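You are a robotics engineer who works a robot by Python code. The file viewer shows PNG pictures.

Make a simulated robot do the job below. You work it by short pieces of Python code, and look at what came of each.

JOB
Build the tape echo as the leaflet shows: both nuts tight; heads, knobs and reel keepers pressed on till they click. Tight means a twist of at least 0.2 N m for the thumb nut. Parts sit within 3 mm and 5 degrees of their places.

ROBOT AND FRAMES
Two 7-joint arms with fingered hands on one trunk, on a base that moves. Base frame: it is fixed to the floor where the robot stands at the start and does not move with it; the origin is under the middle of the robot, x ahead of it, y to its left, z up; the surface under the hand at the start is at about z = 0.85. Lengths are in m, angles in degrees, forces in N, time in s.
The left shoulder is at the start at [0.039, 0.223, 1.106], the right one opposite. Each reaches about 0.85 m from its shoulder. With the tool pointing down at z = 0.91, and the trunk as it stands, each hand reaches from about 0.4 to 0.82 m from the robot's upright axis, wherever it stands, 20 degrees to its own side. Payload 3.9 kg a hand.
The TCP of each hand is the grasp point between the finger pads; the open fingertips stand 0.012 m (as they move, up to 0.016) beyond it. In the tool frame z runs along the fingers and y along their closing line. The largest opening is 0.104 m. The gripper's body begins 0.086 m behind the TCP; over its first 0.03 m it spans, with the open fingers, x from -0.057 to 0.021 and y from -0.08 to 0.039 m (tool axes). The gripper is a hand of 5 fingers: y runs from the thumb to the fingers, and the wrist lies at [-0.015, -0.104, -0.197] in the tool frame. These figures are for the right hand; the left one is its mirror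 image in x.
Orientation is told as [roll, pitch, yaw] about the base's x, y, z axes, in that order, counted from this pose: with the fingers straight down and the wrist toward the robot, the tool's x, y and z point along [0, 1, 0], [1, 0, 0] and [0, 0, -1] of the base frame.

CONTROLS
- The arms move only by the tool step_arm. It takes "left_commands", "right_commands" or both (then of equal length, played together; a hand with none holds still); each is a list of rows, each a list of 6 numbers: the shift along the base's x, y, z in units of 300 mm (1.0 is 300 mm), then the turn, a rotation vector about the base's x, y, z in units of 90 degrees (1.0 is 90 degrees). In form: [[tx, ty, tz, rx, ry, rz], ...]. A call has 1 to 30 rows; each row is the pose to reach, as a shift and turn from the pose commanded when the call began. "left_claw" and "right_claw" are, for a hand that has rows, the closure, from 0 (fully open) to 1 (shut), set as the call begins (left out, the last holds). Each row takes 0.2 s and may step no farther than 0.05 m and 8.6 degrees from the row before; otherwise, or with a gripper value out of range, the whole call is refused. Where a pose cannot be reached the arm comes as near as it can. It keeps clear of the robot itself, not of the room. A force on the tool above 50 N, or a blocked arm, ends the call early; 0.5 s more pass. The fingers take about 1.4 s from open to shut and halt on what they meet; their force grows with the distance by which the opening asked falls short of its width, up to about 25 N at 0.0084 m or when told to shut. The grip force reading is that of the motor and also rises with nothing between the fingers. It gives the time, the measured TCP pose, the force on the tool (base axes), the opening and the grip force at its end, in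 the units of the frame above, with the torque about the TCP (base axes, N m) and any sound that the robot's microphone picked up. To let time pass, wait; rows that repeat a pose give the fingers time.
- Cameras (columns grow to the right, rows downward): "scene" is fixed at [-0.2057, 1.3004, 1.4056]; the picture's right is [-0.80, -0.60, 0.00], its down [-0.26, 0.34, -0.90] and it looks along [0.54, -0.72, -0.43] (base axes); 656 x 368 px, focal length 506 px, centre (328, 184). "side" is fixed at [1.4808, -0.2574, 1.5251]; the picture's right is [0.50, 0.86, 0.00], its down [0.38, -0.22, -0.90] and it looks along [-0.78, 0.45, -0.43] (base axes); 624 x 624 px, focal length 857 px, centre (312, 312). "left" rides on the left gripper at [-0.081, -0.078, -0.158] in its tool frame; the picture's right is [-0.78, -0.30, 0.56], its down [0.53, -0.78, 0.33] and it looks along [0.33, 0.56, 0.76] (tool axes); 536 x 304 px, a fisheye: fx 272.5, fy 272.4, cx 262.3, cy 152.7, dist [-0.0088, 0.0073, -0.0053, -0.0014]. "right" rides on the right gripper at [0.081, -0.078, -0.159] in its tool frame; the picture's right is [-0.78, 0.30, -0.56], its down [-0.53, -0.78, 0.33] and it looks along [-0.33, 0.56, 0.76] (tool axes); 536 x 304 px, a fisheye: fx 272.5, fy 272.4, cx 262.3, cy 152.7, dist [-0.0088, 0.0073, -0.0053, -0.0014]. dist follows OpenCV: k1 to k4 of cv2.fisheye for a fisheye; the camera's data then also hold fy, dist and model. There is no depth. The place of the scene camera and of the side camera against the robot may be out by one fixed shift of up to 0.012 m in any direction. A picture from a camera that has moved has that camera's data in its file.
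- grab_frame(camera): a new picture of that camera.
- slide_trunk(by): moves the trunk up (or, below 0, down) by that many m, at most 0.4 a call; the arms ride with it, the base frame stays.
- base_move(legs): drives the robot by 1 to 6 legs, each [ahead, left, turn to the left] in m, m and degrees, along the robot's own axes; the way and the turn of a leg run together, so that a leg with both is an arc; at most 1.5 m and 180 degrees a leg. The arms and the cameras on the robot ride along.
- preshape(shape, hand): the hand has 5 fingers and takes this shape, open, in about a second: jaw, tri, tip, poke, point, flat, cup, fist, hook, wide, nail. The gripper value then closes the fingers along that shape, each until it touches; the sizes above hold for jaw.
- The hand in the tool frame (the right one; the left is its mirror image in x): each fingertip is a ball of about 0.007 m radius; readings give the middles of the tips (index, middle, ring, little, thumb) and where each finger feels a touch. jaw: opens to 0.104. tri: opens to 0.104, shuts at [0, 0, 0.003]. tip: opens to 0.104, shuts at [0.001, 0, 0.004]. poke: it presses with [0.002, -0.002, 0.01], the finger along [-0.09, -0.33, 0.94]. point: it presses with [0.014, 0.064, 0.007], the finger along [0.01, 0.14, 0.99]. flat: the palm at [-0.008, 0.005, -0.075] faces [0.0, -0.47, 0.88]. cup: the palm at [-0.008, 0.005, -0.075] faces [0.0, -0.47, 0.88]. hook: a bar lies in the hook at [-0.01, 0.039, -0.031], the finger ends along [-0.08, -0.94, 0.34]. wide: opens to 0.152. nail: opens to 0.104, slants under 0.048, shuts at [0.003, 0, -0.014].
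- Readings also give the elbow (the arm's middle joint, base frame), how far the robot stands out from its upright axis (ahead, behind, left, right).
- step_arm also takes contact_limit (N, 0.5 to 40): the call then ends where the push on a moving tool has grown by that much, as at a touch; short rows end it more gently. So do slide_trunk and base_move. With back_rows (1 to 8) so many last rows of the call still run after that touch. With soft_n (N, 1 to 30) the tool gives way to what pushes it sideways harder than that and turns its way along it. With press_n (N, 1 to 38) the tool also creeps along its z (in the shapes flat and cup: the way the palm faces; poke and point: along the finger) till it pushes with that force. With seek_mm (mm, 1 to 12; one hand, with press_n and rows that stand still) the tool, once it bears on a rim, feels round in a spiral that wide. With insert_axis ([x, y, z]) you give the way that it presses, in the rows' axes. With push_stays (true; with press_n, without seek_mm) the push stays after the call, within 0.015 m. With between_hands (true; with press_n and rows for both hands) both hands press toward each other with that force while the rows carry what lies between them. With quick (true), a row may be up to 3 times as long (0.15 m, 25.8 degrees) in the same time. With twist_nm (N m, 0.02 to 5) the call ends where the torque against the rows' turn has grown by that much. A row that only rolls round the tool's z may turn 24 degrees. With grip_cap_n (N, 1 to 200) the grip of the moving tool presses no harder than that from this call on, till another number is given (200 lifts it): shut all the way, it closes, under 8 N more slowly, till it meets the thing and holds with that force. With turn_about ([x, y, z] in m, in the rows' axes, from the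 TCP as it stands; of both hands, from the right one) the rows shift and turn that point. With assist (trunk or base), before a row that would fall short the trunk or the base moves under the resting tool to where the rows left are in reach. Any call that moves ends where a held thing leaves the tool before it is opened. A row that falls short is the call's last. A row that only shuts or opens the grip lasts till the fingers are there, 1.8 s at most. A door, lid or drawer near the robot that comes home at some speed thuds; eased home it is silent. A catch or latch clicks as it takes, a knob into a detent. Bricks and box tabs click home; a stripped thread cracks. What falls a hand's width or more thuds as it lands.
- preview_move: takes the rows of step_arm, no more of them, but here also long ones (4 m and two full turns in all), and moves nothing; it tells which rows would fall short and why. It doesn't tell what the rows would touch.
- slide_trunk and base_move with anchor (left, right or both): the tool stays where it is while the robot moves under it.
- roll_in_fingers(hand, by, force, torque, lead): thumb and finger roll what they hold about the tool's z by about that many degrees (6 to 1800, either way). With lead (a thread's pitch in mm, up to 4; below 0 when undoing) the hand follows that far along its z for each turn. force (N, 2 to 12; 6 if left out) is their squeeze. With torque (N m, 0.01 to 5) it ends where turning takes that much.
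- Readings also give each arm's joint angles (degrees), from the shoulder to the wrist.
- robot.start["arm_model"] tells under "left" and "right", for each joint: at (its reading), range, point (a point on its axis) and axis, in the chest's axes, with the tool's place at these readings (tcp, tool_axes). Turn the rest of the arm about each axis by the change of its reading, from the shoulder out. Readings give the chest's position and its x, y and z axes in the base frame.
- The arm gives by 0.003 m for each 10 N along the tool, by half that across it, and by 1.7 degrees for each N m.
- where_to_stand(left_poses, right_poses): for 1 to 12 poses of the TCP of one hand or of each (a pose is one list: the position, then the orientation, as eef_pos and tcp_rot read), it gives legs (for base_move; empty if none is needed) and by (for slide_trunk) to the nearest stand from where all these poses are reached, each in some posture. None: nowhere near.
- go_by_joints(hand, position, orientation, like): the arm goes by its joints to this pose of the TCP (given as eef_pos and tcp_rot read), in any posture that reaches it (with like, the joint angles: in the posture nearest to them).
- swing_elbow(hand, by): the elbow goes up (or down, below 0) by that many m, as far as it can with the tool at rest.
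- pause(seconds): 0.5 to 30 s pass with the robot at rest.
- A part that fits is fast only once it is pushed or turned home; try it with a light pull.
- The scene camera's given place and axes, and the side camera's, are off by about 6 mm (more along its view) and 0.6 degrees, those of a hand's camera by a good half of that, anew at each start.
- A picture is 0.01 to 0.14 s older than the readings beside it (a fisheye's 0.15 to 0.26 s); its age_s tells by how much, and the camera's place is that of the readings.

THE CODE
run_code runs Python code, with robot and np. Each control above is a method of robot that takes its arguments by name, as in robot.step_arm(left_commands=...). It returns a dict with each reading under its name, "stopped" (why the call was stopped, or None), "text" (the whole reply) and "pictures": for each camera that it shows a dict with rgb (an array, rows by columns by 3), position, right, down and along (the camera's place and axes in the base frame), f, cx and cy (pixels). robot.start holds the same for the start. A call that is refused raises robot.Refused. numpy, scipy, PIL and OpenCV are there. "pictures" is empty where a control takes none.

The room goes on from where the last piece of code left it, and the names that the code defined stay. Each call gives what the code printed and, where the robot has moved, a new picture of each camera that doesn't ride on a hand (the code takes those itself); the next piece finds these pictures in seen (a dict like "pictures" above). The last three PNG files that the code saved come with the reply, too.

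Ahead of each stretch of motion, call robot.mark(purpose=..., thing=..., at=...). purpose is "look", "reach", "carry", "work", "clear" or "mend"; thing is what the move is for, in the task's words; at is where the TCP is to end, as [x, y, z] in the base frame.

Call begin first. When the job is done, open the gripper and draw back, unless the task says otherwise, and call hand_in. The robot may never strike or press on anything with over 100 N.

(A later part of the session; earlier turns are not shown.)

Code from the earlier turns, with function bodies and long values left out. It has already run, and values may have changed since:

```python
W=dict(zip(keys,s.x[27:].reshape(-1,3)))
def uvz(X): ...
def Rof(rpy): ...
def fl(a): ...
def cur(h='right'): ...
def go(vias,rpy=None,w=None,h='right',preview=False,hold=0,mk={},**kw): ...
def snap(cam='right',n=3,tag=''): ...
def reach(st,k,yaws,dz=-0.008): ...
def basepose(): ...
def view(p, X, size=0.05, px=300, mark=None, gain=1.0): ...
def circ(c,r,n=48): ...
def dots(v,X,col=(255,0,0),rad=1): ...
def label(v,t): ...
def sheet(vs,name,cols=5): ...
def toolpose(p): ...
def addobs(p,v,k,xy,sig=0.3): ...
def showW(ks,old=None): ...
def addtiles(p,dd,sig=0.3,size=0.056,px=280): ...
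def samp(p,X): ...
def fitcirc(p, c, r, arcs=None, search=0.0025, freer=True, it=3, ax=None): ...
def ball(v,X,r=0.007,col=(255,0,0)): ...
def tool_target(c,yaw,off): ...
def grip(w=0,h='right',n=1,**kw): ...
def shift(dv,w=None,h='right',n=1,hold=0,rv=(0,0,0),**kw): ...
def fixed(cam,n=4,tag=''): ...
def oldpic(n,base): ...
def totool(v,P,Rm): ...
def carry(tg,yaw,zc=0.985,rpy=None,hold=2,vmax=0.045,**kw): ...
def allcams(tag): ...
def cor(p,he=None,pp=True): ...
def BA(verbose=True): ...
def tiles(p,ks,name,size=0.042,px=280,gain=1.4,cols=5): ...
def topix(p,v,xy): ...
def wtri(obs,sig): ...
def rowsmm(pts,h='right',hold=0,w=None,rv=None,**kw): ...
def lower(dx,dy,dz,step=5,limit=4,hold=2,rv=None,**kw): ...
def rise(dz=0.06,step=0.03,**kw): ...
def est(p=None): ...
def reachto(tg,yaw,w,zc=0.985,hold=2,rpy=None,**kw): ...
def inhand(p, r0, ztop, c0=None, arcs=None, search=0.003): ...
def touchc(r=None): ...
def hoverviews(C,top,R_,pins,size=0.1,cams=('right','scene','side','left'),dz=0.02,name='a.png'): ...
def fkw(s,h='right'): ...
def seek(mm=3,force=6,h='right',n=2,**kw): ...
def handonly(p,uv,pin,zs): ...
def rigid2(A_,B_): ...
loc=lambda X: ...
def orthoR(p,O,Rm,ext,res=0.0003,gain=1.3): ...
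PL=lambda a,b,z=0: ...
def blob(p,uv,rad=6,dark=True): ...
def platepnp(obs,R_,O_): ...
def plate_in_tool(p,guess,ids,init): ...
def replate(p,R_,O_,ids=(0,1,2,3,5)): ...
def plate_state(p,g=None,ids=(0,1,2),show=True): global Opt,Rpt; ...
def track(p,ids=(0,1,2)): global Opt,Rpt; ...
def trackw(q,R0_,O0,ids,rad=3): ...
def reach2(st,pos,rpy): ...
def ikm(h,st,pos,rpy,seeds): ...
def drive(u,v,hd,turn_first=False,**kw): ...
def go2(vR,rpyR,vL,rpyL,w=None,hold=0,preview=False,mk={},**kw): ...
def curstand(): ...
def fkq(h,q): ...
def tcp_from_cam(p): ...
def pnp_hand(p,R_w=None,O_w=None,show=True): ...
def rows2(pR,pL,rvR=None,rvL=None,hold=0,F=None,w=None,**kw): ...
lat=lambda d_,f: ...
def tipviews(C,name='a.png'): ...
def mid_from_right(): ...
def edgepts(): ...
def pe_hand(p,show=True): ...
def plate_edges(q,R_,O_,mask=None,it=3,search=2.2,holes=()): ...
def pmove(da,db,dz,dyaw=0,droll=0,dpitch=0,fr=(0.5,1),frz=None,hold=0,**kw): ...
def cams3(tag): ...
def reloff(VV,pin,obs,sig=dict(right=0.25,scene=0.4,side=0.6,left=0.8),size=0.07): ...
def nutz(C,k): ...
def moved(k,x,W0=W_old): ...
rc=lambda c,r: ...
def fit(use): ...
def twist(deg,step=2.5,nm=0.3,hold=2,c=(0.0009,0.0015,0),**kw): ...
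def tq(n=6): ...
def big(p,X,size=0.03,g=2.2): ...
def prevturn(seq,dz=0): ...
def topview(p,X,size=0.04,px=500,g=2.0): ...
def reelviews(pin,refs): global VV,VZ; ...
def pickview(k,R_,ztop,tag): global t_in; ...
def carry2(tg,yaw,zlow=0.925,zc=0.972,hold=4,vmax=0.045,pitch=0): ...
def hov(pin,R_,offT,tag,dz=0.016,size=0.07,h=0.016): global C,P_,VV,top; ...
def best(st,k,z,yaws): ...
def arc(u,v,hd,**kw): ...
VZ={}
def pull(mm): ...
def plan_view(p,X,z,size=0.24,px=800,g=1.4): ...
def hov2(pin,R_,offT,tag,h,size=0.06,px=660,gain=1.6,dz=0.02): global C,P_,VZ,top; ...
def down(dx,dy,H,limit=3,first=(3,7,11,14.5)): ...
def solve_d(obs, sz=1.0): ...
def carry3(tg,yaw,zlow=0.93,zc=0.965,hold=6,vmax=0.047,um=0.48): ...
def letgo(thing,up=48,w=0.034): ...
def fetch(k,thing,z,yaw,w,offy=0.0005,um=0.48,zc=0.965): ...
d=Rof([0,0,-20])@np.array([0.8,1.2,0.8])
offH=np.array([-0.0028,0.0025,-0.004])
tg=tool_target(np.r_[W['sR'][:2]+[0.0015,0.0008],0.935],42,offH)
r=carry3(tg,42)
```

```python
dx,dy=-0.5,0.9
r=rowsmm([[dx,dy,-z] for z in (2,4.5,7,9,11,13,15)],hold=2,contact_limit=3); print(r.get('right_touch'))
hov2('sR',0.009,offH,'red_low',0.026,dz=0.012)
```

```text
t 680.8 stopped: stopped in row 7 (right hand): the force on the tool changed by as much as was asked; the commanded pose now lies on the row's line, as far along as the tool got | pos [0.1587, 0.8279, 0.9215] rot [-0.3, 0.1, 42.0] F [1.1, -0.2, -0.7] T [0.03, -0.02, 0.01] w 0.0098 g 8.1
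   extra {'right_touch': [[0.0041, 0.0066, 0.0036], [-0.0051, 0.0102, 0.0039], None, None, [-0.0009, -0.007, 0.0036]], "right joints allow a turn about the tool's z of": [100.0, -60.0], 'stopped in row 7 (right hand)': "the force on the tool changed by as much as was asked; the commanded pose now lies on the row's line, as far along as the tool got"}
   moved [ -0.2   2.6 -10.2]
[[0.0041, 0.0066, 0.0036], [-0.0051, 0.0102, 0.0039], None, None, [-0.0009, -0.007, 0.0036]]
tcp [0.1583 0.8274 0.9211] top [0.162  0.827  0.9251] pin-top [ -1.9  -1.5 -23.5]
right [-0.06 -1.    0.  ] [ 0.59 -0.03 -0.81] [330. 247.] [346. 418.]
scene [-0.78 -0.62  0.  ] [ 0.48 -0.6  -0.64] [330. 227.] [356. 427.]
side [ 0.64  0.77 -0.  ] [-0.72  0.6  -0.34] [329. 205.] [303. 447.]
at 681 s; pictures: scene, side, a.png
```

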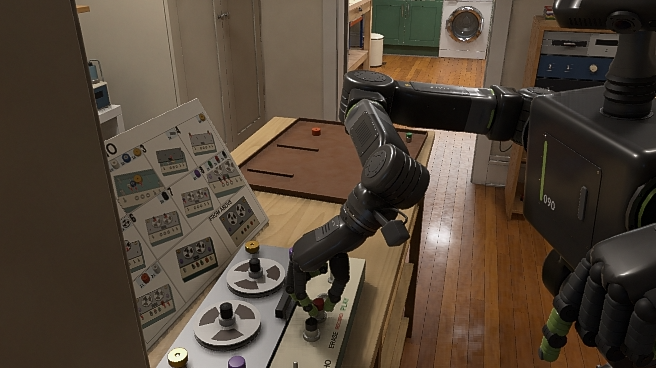

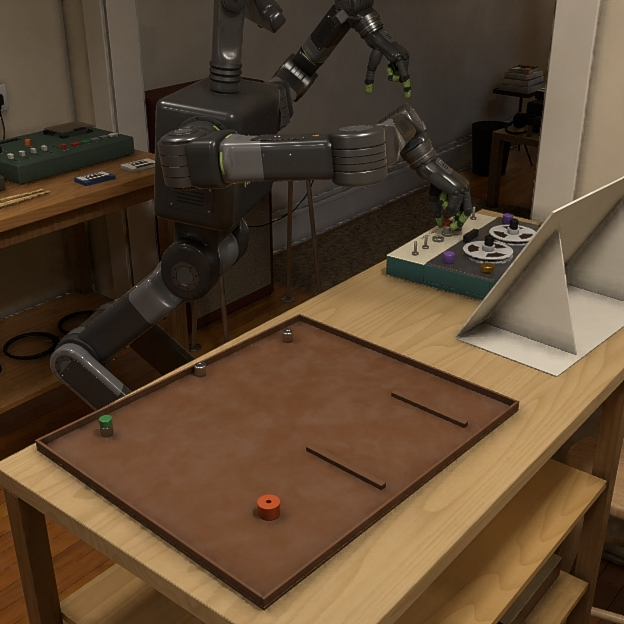

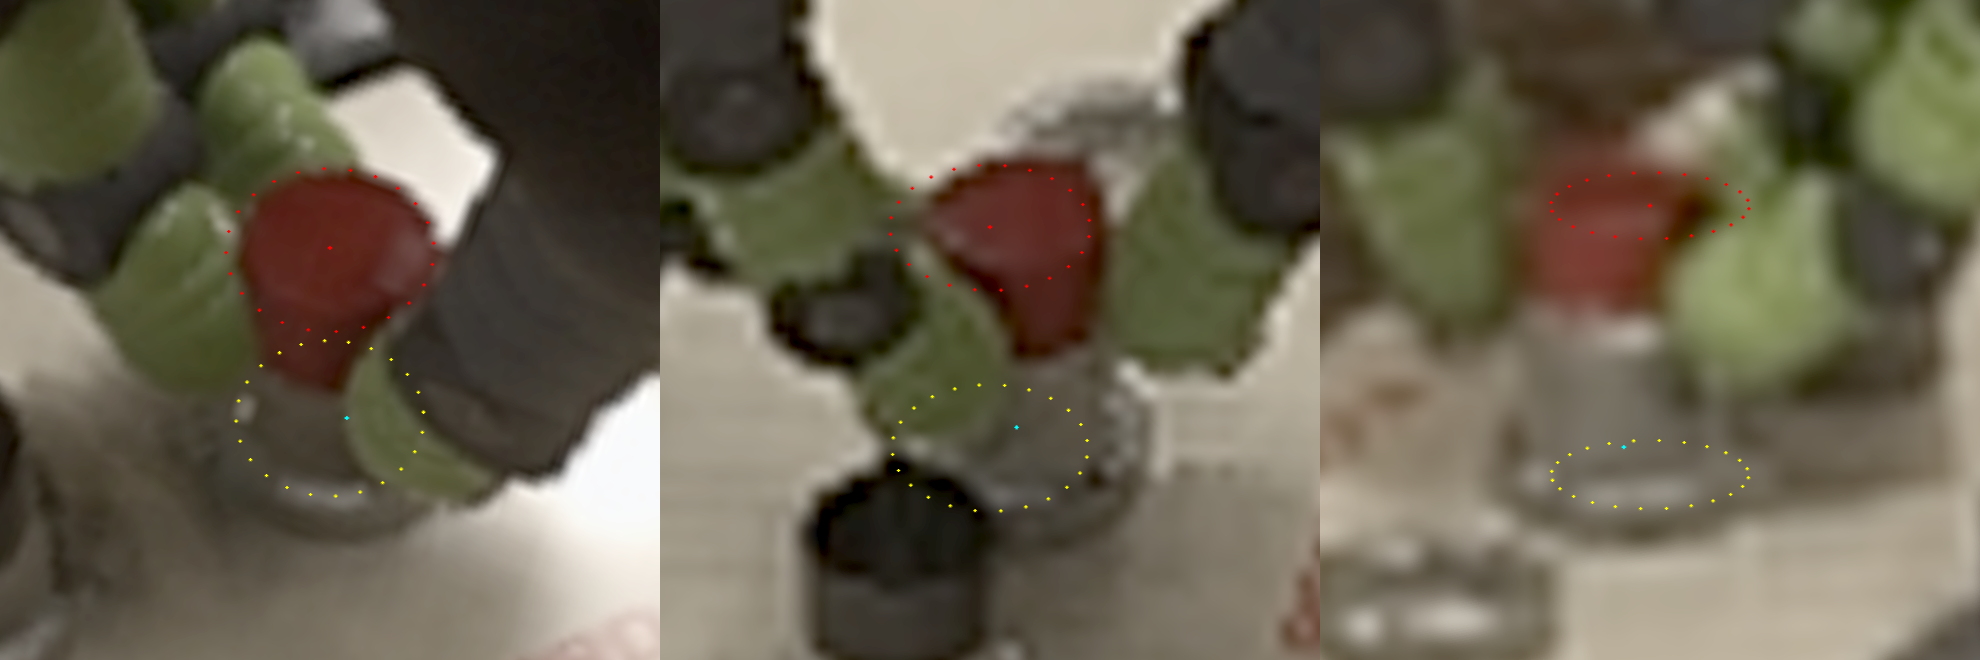

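```python
robot.mark(purpose='work',thing='red head',at=fl(cur()[0]-[0,0,0.0045]))
r=rowsmm([[0,-0.4,0]],hold=6,press_n=8); print(r.get('right_touch'))
hov2('sR',0.009,offH,'red_press',0.026,dz=0.012)
```

```text
t 682.4 stopped: None | pos [0.1578, 0.8262, 0.9164] rot [-0.1, -0.2, 41.8] F [1.3, -0.8, 7.0] T [0.04, -0.04, -0.05] w 0.0103 g 10.7
   extra {'left_mean force': [0.05, 0.08, -0.1], 'right_mean force': [1.95, -0.19, 5.75], 'right_touch': [[0.005, 0.0067, 0.0038], [-0.0064, 0.0094, 0.0037], None, None, [-0.0005, -0.0072, 0.0027]], "right joints allow a turn about the tool's z of": [100.0, -60.0], 'heard': 'snap'}
   moved [-0.9 -1.7 -5.1]
[[0.005, 0.0067, 0.0038], [-0.0064, 0.0094, 0.0037], None, None, [-0.0005, -0.0072, 0.0027]]
tcp [0.158  0.8263 0.9166] top [0.1617 0.8259 0.9206] pin-top [ -1.6  -0.4 -19.1]
right [-0.06 -1.    0.  ] [ 0.59 -0.04 -0.81] [330. 248.] [335. 388.]
scene [-0.78 -0.62  0.  ] [ 0.48 -0.6  -0.64] [329. 227.] [346. 394.]
side [ 0.64  0.77 -0.  ] [-0.72  0.6  -0.34] [330. 205.] [315. 399.]
at 682 s; pictures: scene, side, a.png
```

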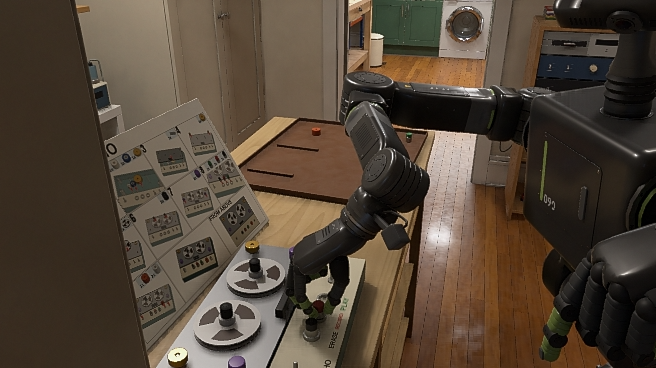

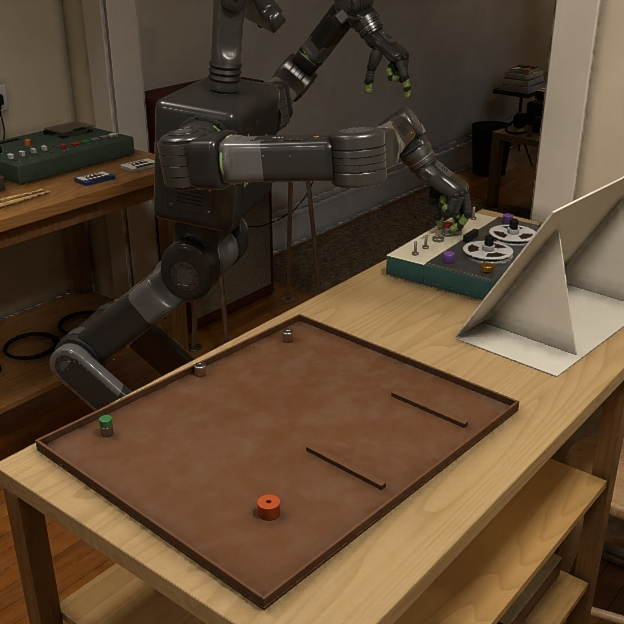

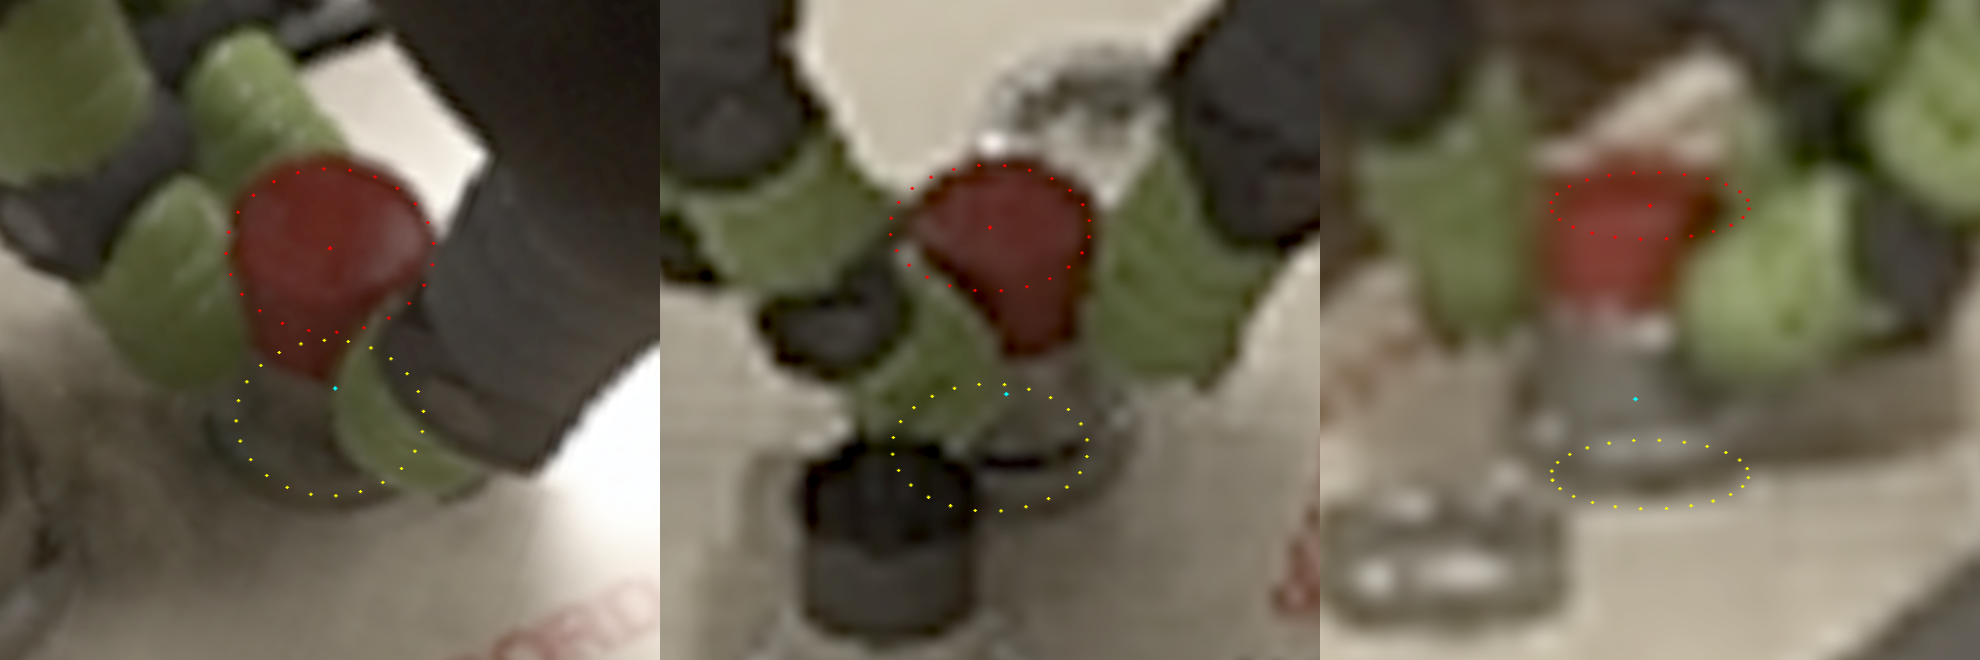

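```python
r=pull(6.4)
if r['right_mean force'][2]<-1.5:
    r=letgo('red head')
    C=cams3('red_done')
    vs=[view(cor(C[c]),np.r_[W['sR'][:2],0.91],0.07,500,gain=1.4) for c in ('right','scene','side')]
    for v in vs: dots(v,circ(np.r_[W['sR'][:2],0.9215],0.009,24)); dots(v,circ(W['sR'],0.0125,24),(0,255,255))
    sheet(vs,'b.png',3)
    r=fetch('green','green head',0.8772,-30,0.034,um=0.50)
    if r: t=pickview('green',0.0085,0.880,'green_around')
```

```text
t 683.5 stopped: None | pos [0.1594, 0.8251, 0.9162] rot [-0.4, 0.1, 41.7] F [2.6, -0.8, -1.4] T [0.02, -0.01, -0.01] w 0.0101 g 11.0
   extra {'left_mean force': [-0.24, -0.38, 0.09], 'right_mean force': [2.11, -0.75, -0.98], 'right_touch': [[0.0055, 0.0067, 0.0046], [-0.0063, 0.0096, 0.0041], None, None, [-0.0004, -0.007, 0.0035]], "right joints allow a turn about the tool's z of": [100.0, -60.0]}
   moved [ 1.6 -1.1 -0.2]
[[0.0055, 0.0067, 0.0046], [-0.0063, 0.0096, 0.0041], None, None, [-0.0004, -0.007, 0.0035]]
at 684 s; pictures: scene, side
```

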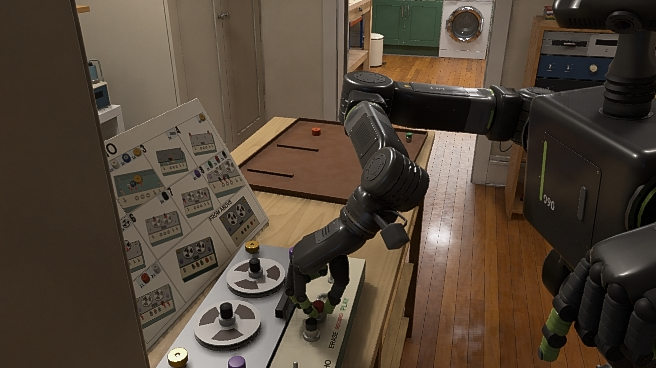

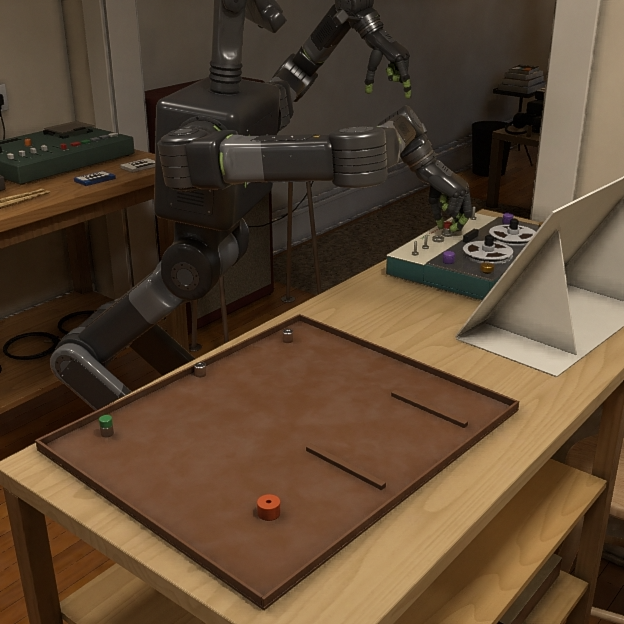

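```python
r=rowsmm([[0.5,0,1.5]],hold=2)
if r['right_mean force'][2]<-2:
    r=letgo('red head')
    C=cams3('red_done')
    vs=[view(cor(C[c]),np.r_[W['sR'][:2],0.91],0.07,500,gain=1.4) for c in ('right','scene','side')]
    for v in vs: dots(v,circ(np.r_[W['sR'][:2],0.9215],0.009,24)); dots(v,circ(W['sR'],0.0125,24),(0,255,255))
    sheet(vs,'b.png',3)
    r=fetch('green','green head',0.8772,-30,0.034,um=0.50)
    if r: t=pickview('green',0.0085,0.880,'green_around')
```

```text
t 684.2 stopped: None | pos [0.1594, 0.825, 0.9166] rot [-0.2, 0.1, 41.9] F [1.9, 0.2, -4.5] T [-0.01, -0.04, -0.03] w 0.0101 g 10.6
   extra {'left_mean force': [-0.12, -0.14, 0.07], 'right_mean force': [2.15, 0.16, -4.14], 'right_touch': [[0.0051, 0.0069, 0.0032], [-0.0055, 0.0102, 0.0034], None, None, [-0.0016, -0.0071, 0.0033]], "right joints allow a turn about the tool's z of": [100.0, -60.0]}
   moved [ 0.  -0.1  0.4]
t 685.9 stopped: None | pos [0.1572, 0.8275, 0.9667] rot [-0.2, 0.1, 41.9] F [-0.1, 0.5, -0.3] T [0.01, 0.03, 0.04] w 0.0356 g 0.1
   extra {"right joints allow a turn about the tool's z of": [90.0, -60.0]}
   moved [-2.2  2.5 50.1]
([56.0, 131.0, -90.0, 102.0, -111.0, 34.0, -111.0], np.float64(0.0), 16)
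25 rows; every row is in reach
right fingertips at the last pose, as now bent (base frame): [[0.488, -0.012, 0.874], [0.48, -0.027, 0.874], [0.445, -0.026, 0.935], [0.437, -0.036, 0.941], [0.441, 0.005, 0.875]]
t 692.9 stopped: None | pos [0.4626, -0.0074, 0.8787] rot [0.2, -0.3, -29.7] F [0.2, -0.8, -0.2] T [0.02, 0.0, 0.03] w 0.0356 g 0.0
   extra {'left_mean force': [-0.05, 0.12, 0.0], 'right_mean force': [0.13, -0.13, 0.13], "right joints allow a turn about the tool's z of": [130.0, -20.0]}
[114.1, 133.3, -96.4, 101.3, -125.8, 71.1, -136.1] None
top centre [ 0.4637 -0.0082  0.88  ] r 8.72 e 0.06 in tool [ 1.3  0.8 -2.4]
est [ 0.4625 -0.0082  0.8781]
at 693 s; pictures: scene, side, b.png, a.png
```

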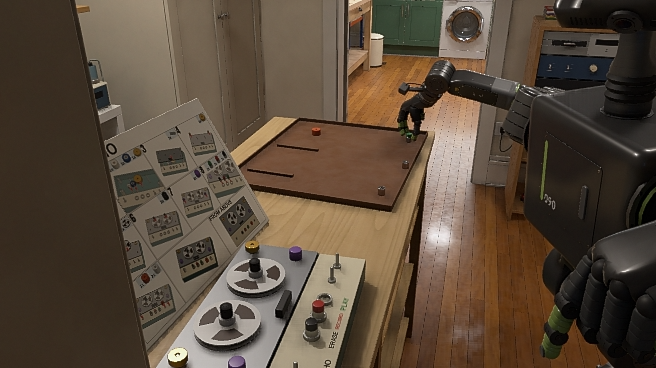

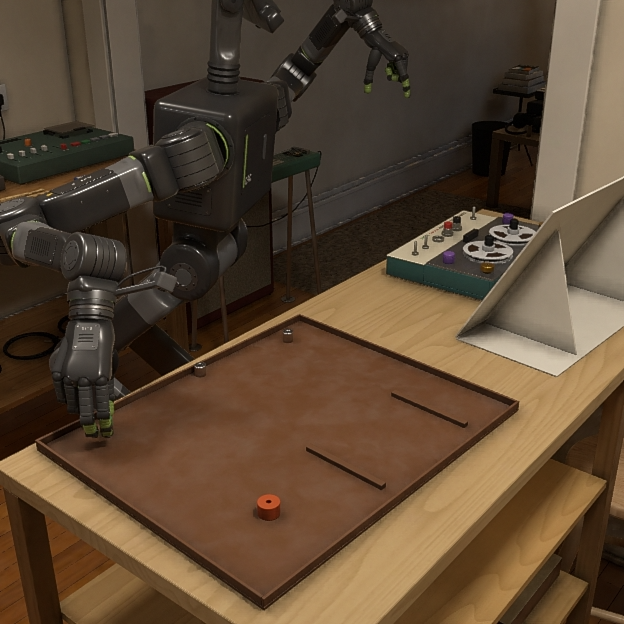

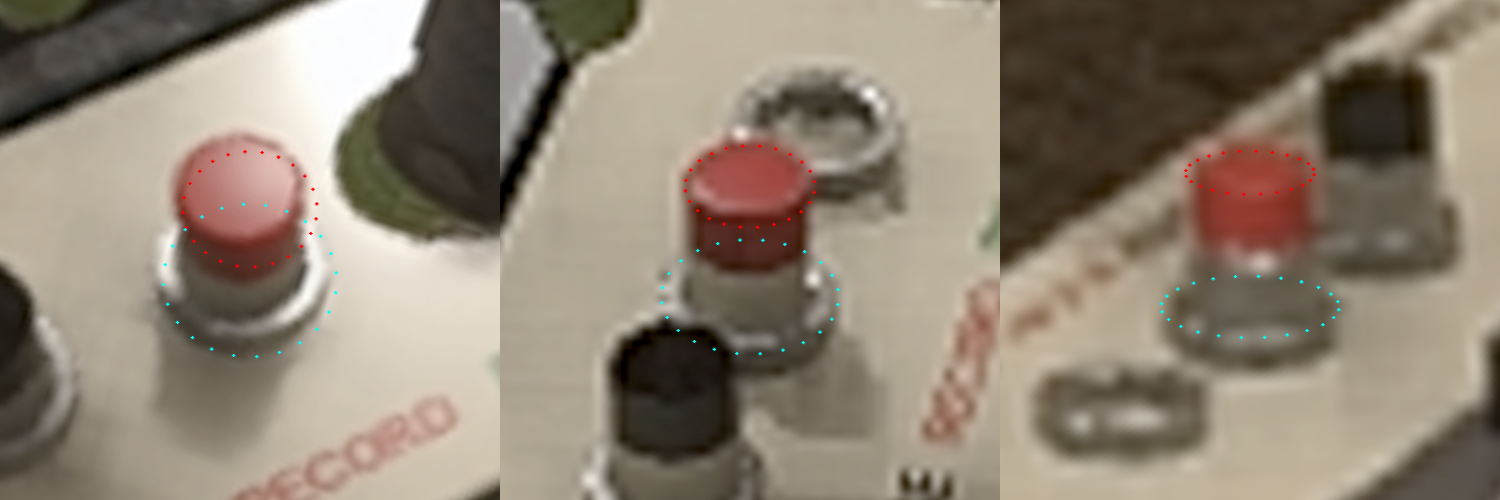

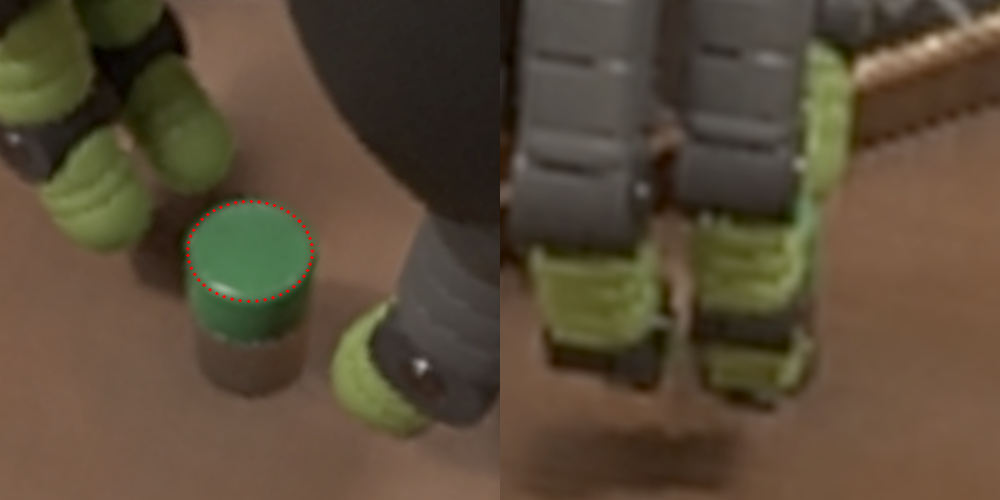

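```python
d=Rof([0,0,-30])@np.array([0.8,0.2,0.7])
r=rowsmm([d],hold=6,w=0,grip_cap_n=11); print(r['right_fingertips'],r.get('right_touch'),touchc(r))
t=pickview('green',0.0085,0.880,'green_grip')
```

```text
t 694.8 stopped: None | pos [0.4638, -0.0061, 0.877] rot [0.2, -0.3, -29.7] F [1.0, 0.1, -0.3] T [0.02, 0.0, -0.03] w 0.0115 g 7.6
   extra {'left_mean force': [-0.21, -0.1, -0.14], 'right_mean force': [-0.12, -0.07, 0.39], 'right_touch': [[0.0057, 0.0059, 0.0035], [-0.0063, 0.004, 0.0036], None, None, [-0.0002, -0.0099, 0.003]], "right joints allow a turn about the tool's z of": [130.0, -20.0]}
   moved [ 1.2  1.3 -1.7]
[[0.007, 0.0111, 0.0039], [-0.0092, 0.0089, 0.004], [-0.0252, -0.007, -0.0601], [-0.0343, -0.0089, -0.0652], [-0.0006, -0.0157, 0.0019]] [[0.0057, 0.0059, 0.0035], [-0.0063, 0.004, 0.0036], None, None, [-0.0002, -0.0099, 0.003]] [ 0.7 -1.2  8.7  3.4]
top centre [ 0.4648 -0.0088  0.88  ] r 8.67 e 0.06 in tool [-0.5  0.5 -3.4]
est [ 0.4642 -0.0071  0.8768]
at 695 s; pictures: scene, side, a.png
```

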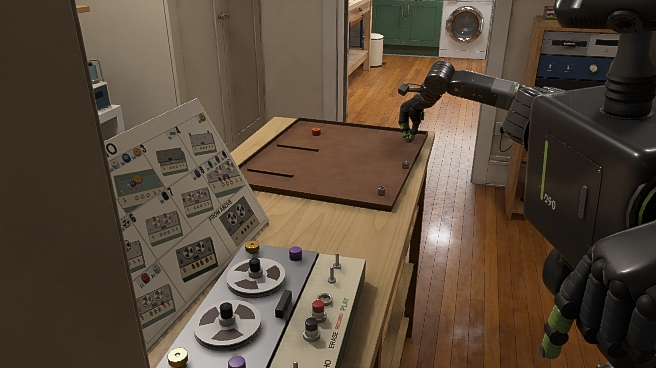

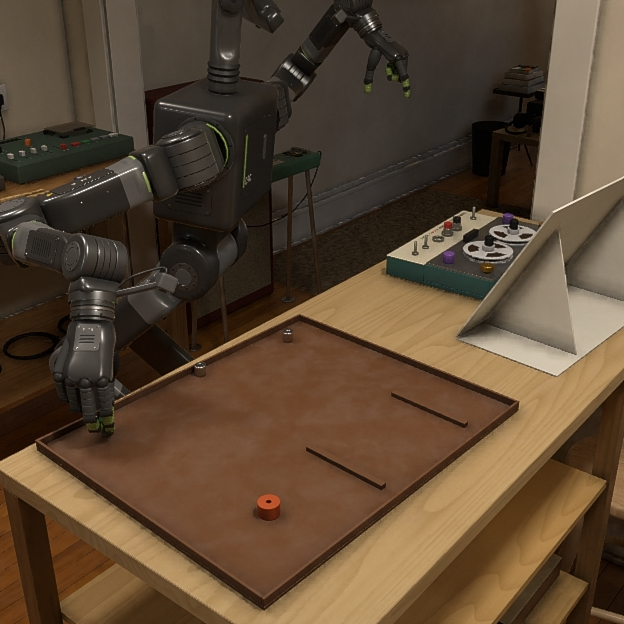

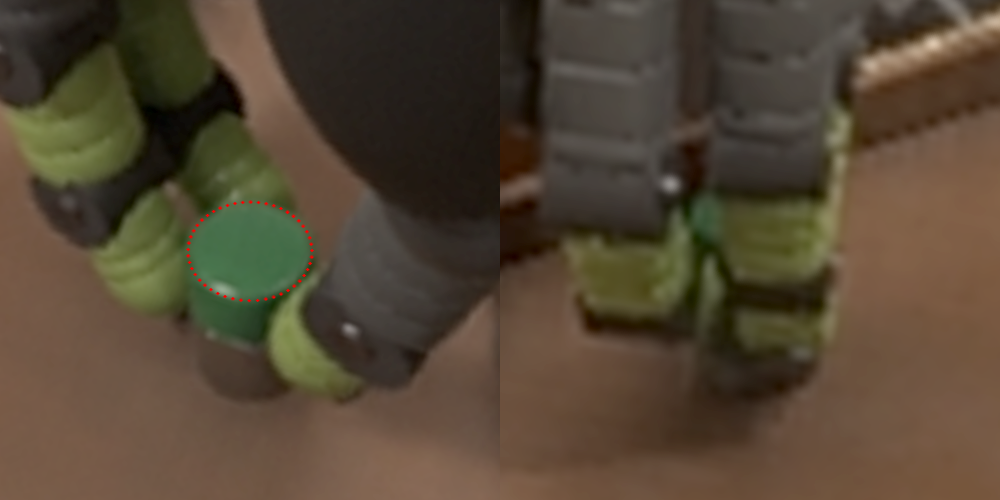

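```python
offH=np.array([0.0,0.0,-0.0035])
tg=tool_target(np.r_[W['sG'][:2]+[0.0015,0.0005],0.935],40,offH)
robot.mark(purpose='carry',thing='green head',at=fl(np.r_[tg[:2],0.918]))
r=carry3(tg,40,um=0.50)
hov2('sG',0.009,offH,'green_hover',0.026,dz=0.022)
for v in VZ.values(): dots(v,circ(W['sG'],0.0125,24),(0,255,255))
sheet(list(VZ.values()),'a.png',3)
```

```text
23 rows
t 701.5 stopped: None | pos [0.1769, 0.789, 0.9346] rot [-0.1, 0.2, 39.8] F [0.7, 0.0, -0.2] T [0.0, 0.0, 0.05] w 0.0092 g 11.1
   extra {'left_mean force': [-0.02, -0.04, -0.02], 'right_mean force': [0.01, 0.2, -0.28], 'right_touch': [[0.0064, 0.0075, 0.0039], [-0.0057, 0.0059, 0.0041], None, None, [0.0001, -0.0096, 0.003]], "right joints allow a turn about the tool's z of": [290.0, -70.0]}
[104.9, 14.9, -93.2, 106.7, -118.7, 90.7, -83.5] [[0.0064, 0.0075, 0.0039], [-0.0057, 0.0059, 0.0041], None, None, [0.0001, -0.0096, 0.003]] [ 1.3 -0.3  9.4  3.7]
tcp [0.1765 0.7886 0.9343] top [0.1765 0.7887 0.9378] pin-top [ -0.1   0.4 -36.2]
right [-0.09 -1.    0.  ] [ 0.55 -0.05 -0.83] [330. 183.] [325. 412.]
scene [-0.79 -0.61  0.  ] [ 0.48 -0.63 -0.61] [329. 135.] [327. 455.]
side [ 0.63  0.78 -0.  ] [-0.73  0.59 -0.34] [330. 101.] [333. 475.]
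at 702 s; pictures: scene, side, a.png
```

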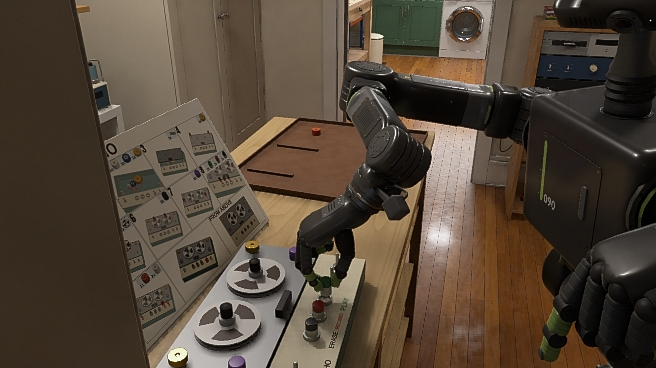

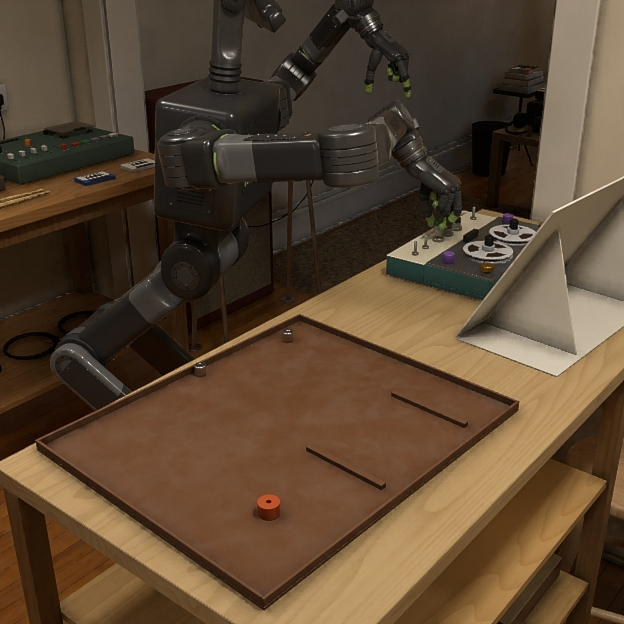

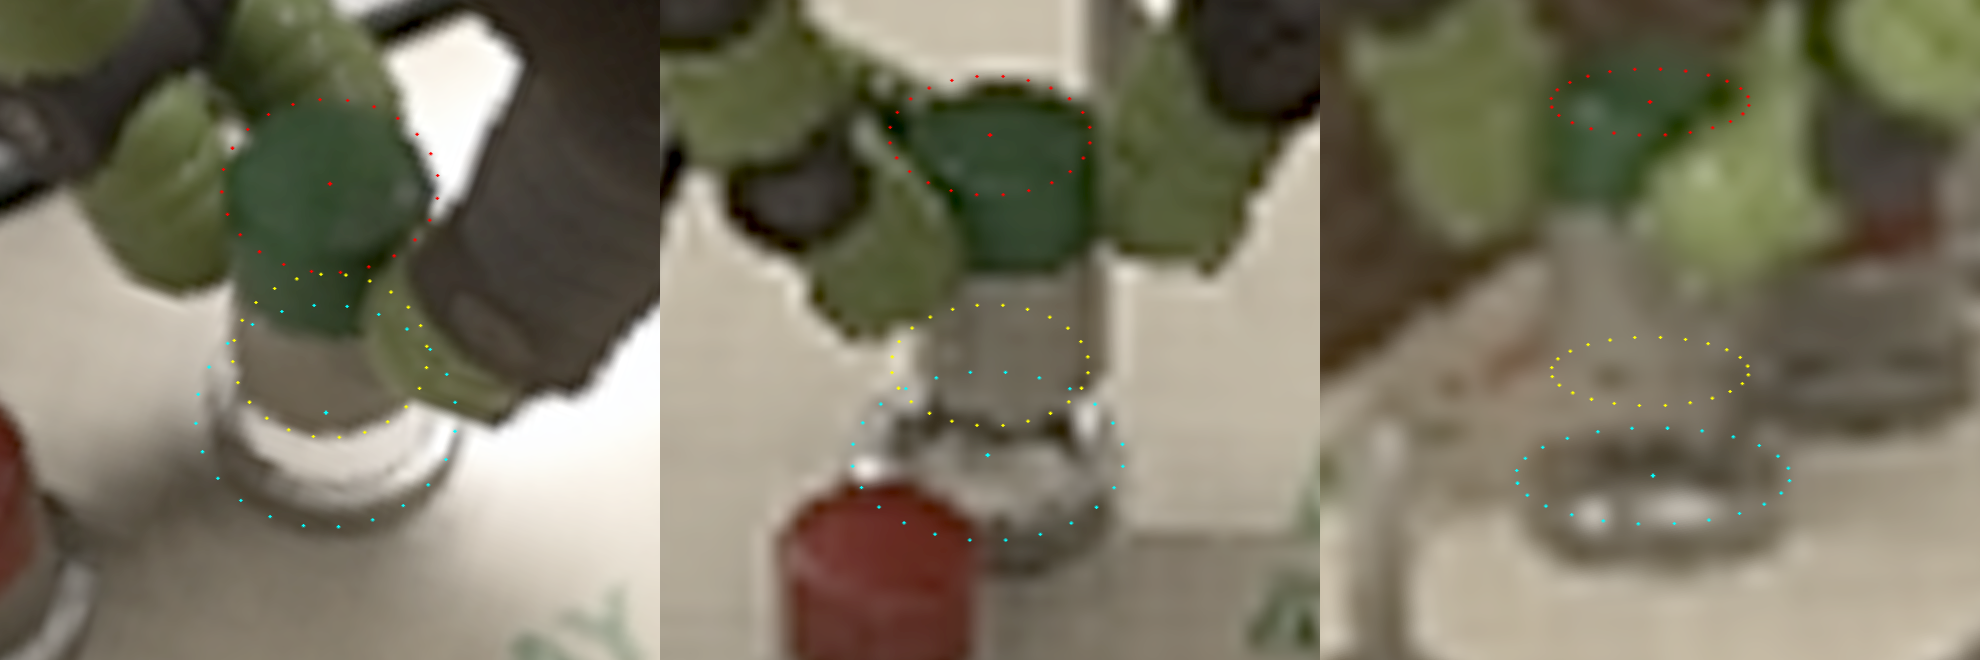

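```python
off=reloff(VZ,W['sG'],{'right':((329,356),(334,399)),'scene':((349,353),(325,455)),'side':((317,355),(333,475))},size=0.055)
off2=reloff(VZ,W['sG'],{'right':((327,187),(334,399)),'scene':((342,138),(325,455)),'side':((320,85),(333,475))},size=0.055)
dx,dy=0.8*(0.7*off[:2]+0.3*off2[:2]); print(dx,dy)
r=rowsmm([[dx*min(1,z/5),dy*min(1,z/5),-z] for z in (2.5,5,8,10.5,12.5,14.5,16.5,18)],hold=2,contact_limit=3); print(r.get('right_touch'))
hov2('sG',0.009,offH,'green_low',0.026,dz=0.012)
```

```text
part top [0.1737 0.7894 0.9137] res px [[3.28, -1.59], [-3.31, 10.21], [0.92, -14.19]] sd [0.32 0.23 0.4 ] offset [  2.67  -0.39 -12.18]
part top [0.174  0.7897 0.9388] res px [[0.97, -0.3], [-0.51, 2.73], [2.31, -4.15]] sd [0.32 0.21 0.38] offset [  2.37  -0.66 -37.31]
2.066077365160337 -0.37826881732109463
t 703.7 stopped: stopped in row 8 (right hand): the force on the tool changed by as much as was asked; the commanded pose now lies on the row's line, as far along as the tool got | pos [0.1779, 0.7891, 0.9171] rot [-0.2, 0.1, 39.8] F [-1.8, 0.8, -0.9] T [0.01, -0.04, -0.01] w 0.0098 g 11.6
   extra {'right_touch': [[0.0059, 0.0074, 0.0038], [-0.005, 0.0057, 0.0071], None, None, [0.0001, -0.0099, 0.0027]], "right joints allow a turn about the tool's z of": [300.0, -70.0], 'heard': 'snap', 'stopped in row 8 (right hand)': "the force on the tool changed by as much as was asked; the commanded pose now lies on the row's line, as far along as the tool got"}
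   moved [  1.    0.1 -17.5]
[[0.0059, 0.0074, 0.0038], [-0.005, 0.0057, 0.0071], None, None, [0.0001, -0.0099, 0.0027]]
tcp [0.178  0.7889 0.9176] top [0.178  0.7889 0.9211] pin-top [ -1.6   0.1 -19.6]
right [-0.1 -1.   0. ] [ 0.57 -0.06 -0.82] [330. 250.] [330. 390.]
scene [-0.79 -0.61  0.  ] [ 0.48 -0.62 -0.62] [330. 224.] [342. 403.]
side [ 0.63  0.78 -0.  ] [-0.73  0.59 -0.35] [330. 205.] [320. 403.]
at 704 s; pictures: scene, side, a.png
```

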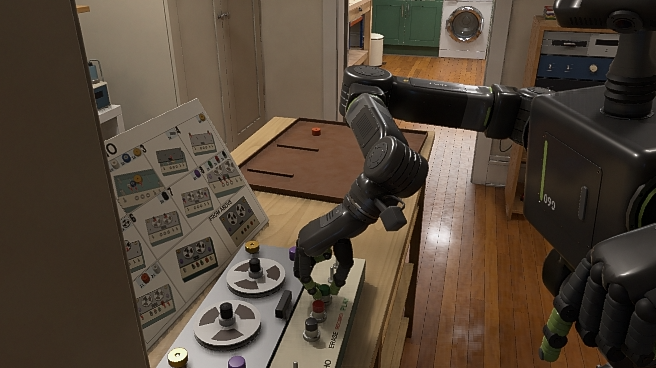

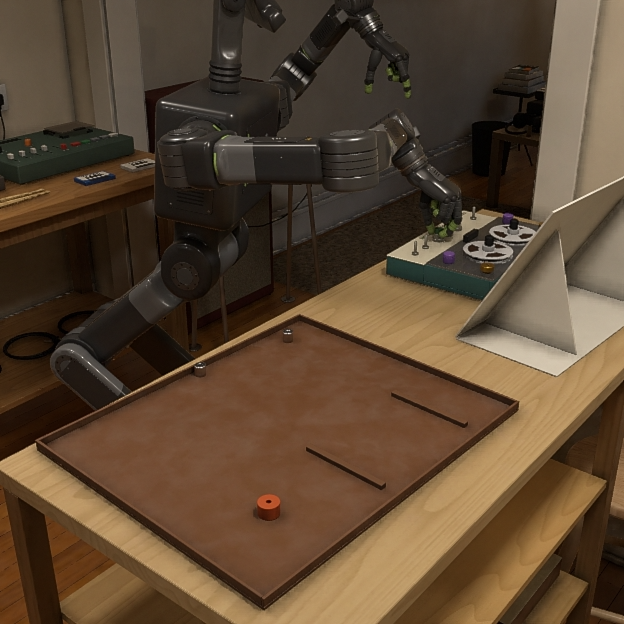

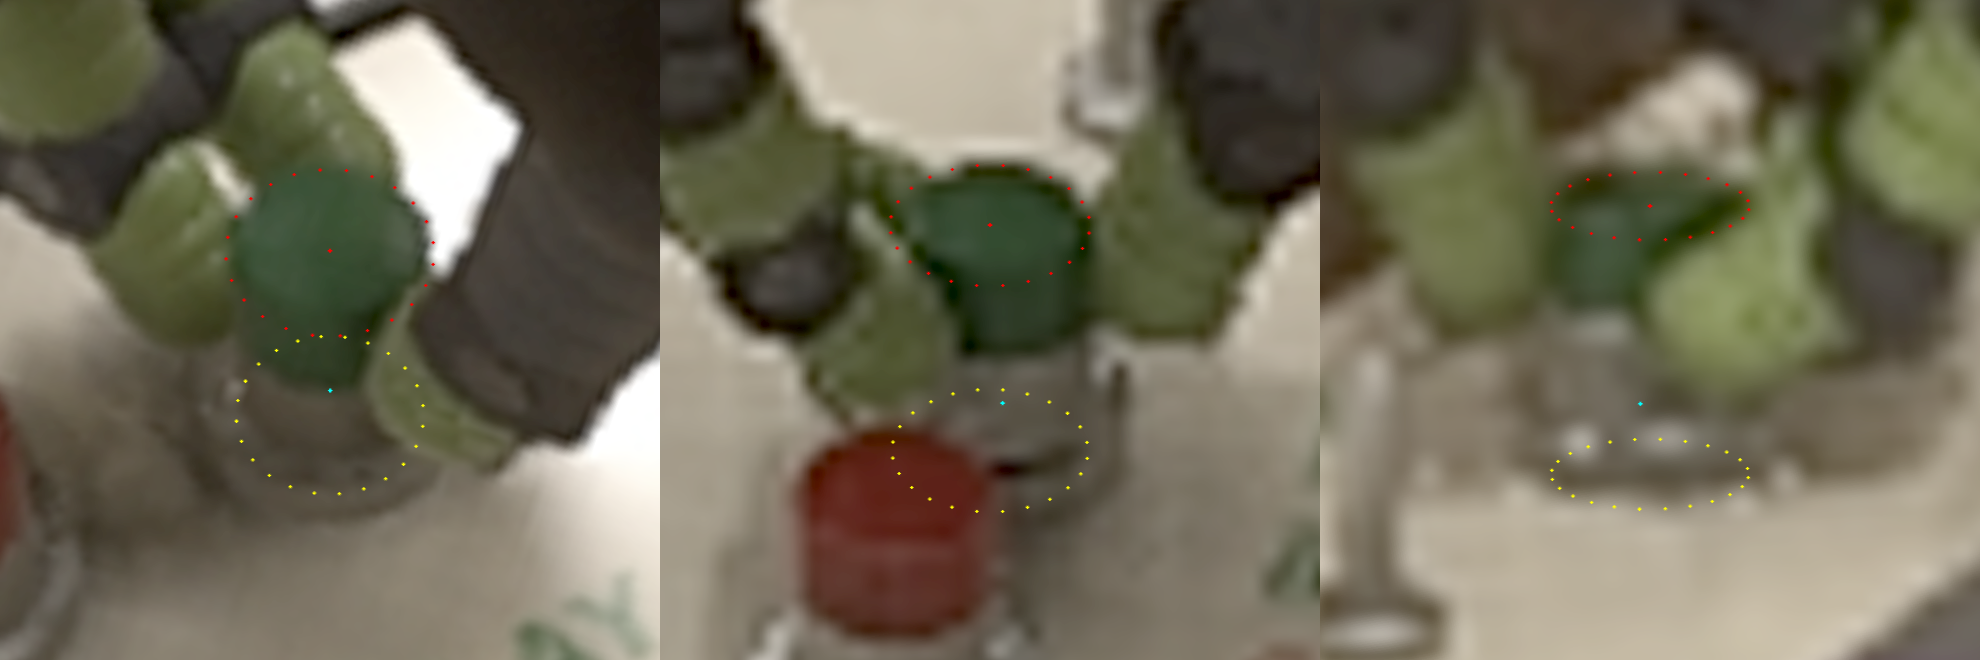

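```python
robot.mark(purpose='work',thing='green head',at=fl(cur()[0]))
r=rowsmm([[0,0,1.1],[0,0,2.1]],hold=2); print(r.get('right_touch'))
if r['right_mean force'][2]<-2:
    r=letgo('green head',w=0.036)
    C=cams3('green_done')
    vs=[view(cor(C[c]),np.r_[W['sG'][:2],0.91],0.07,500,gain=1.4) for c in ('right','scene','side')]
    for v in vs: dots(v,circ(np.r_[W['sG'][:2],0.9215],0.009,24)); dots(v,circ(W['sG'],0.0125,24),(0,255,255))
    sheet(vs,'b.png',3)
    r=fetch('orange','orange knob',0.8690,-30,0.045,offy=0.001,um=0.50)
    if r: t=pickview('orange',0.014,0.8724,'orange_around')
```

```text
t 704.5 stopped: None | pos [0.1779, 0.7888, 0.9176] rot [-0.2, 0.3, 40.1] F [-1.8, 2.2, -5.1] T [0.02, 0.01, 0.04] w 0.0097 g 11.0
   extra {'left_mean force': [0.01, -0.23, 0.2], 'right_mean force': [-2.48, 2.1, -4.01], 'right_touch': [[0.0055, 0.0069, 0.0038], [-0.005, 0.0056, 0.0051], None, None, [0.0002, -0.0092, 0.0031]], "right joints allow a turn about the tool's z of": [300.0, -70.0]}
   moved [ 0.  -0.3  0.5]
[[0.0055, 0.0069, 0.0038], [-0.005, 0.0056, 0.0051], None, None, [0.0002, -0.0092, 0.0031]]
t 706.2 stopped: None | pos [0.1811, 0.7887, 0.9677] rot [-0.1, 0.2, 39.9] F [0.2, 0.0, 0.4] T [0.0, 0.0, 0.01] w 0.0355 g 0.1
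   extra {"right joints allow a turn about the tool's z of": [300.0, -60.0]}
   moved [ 3.2 -0.1 50.1]
([87.0, 75.0, -88.0, 34.0, -109.0, 55.0, -139.0], np.float64(0.0), 32)
24 rows; every row is in reach
right fingertips at the last pose, as now bent (base frame): [[0.752, 0.104, 0.866], [0.744, 0.09, 0.866], [0.708, 0.092, 0.926], [0.701, 0.083, 0.932], [0.704, 0.123, 0.867]]
t 712.9 stopped: None | pos [0.7255, 0.1116, 0.8696] rot [-0.2, 0.0, -30.1] F [0.5, 0.1, -0.3] T [-0.02, 0.03, 0.01] w 0.0438 g 0.0
   extra {'left_mean force': [-0.08, 0.17, -0.15], 'right_mean force': [-0.06, 0.12, -0.06], "right joints allow a turn about the tool's z of": [20.0, -20.0]}
[89.6, 74.8, -89.6, 33.6, -109.7, 55.5, -139.0] None
top centre [0.7277 0.1109 0.8724] r 13.98 e 0.04 in tool [ 1.7  2.1 -3.6]
est [0.7253 0.111  0.8692]
at 713 s; pictures: scene, side, b.png, a.png
```

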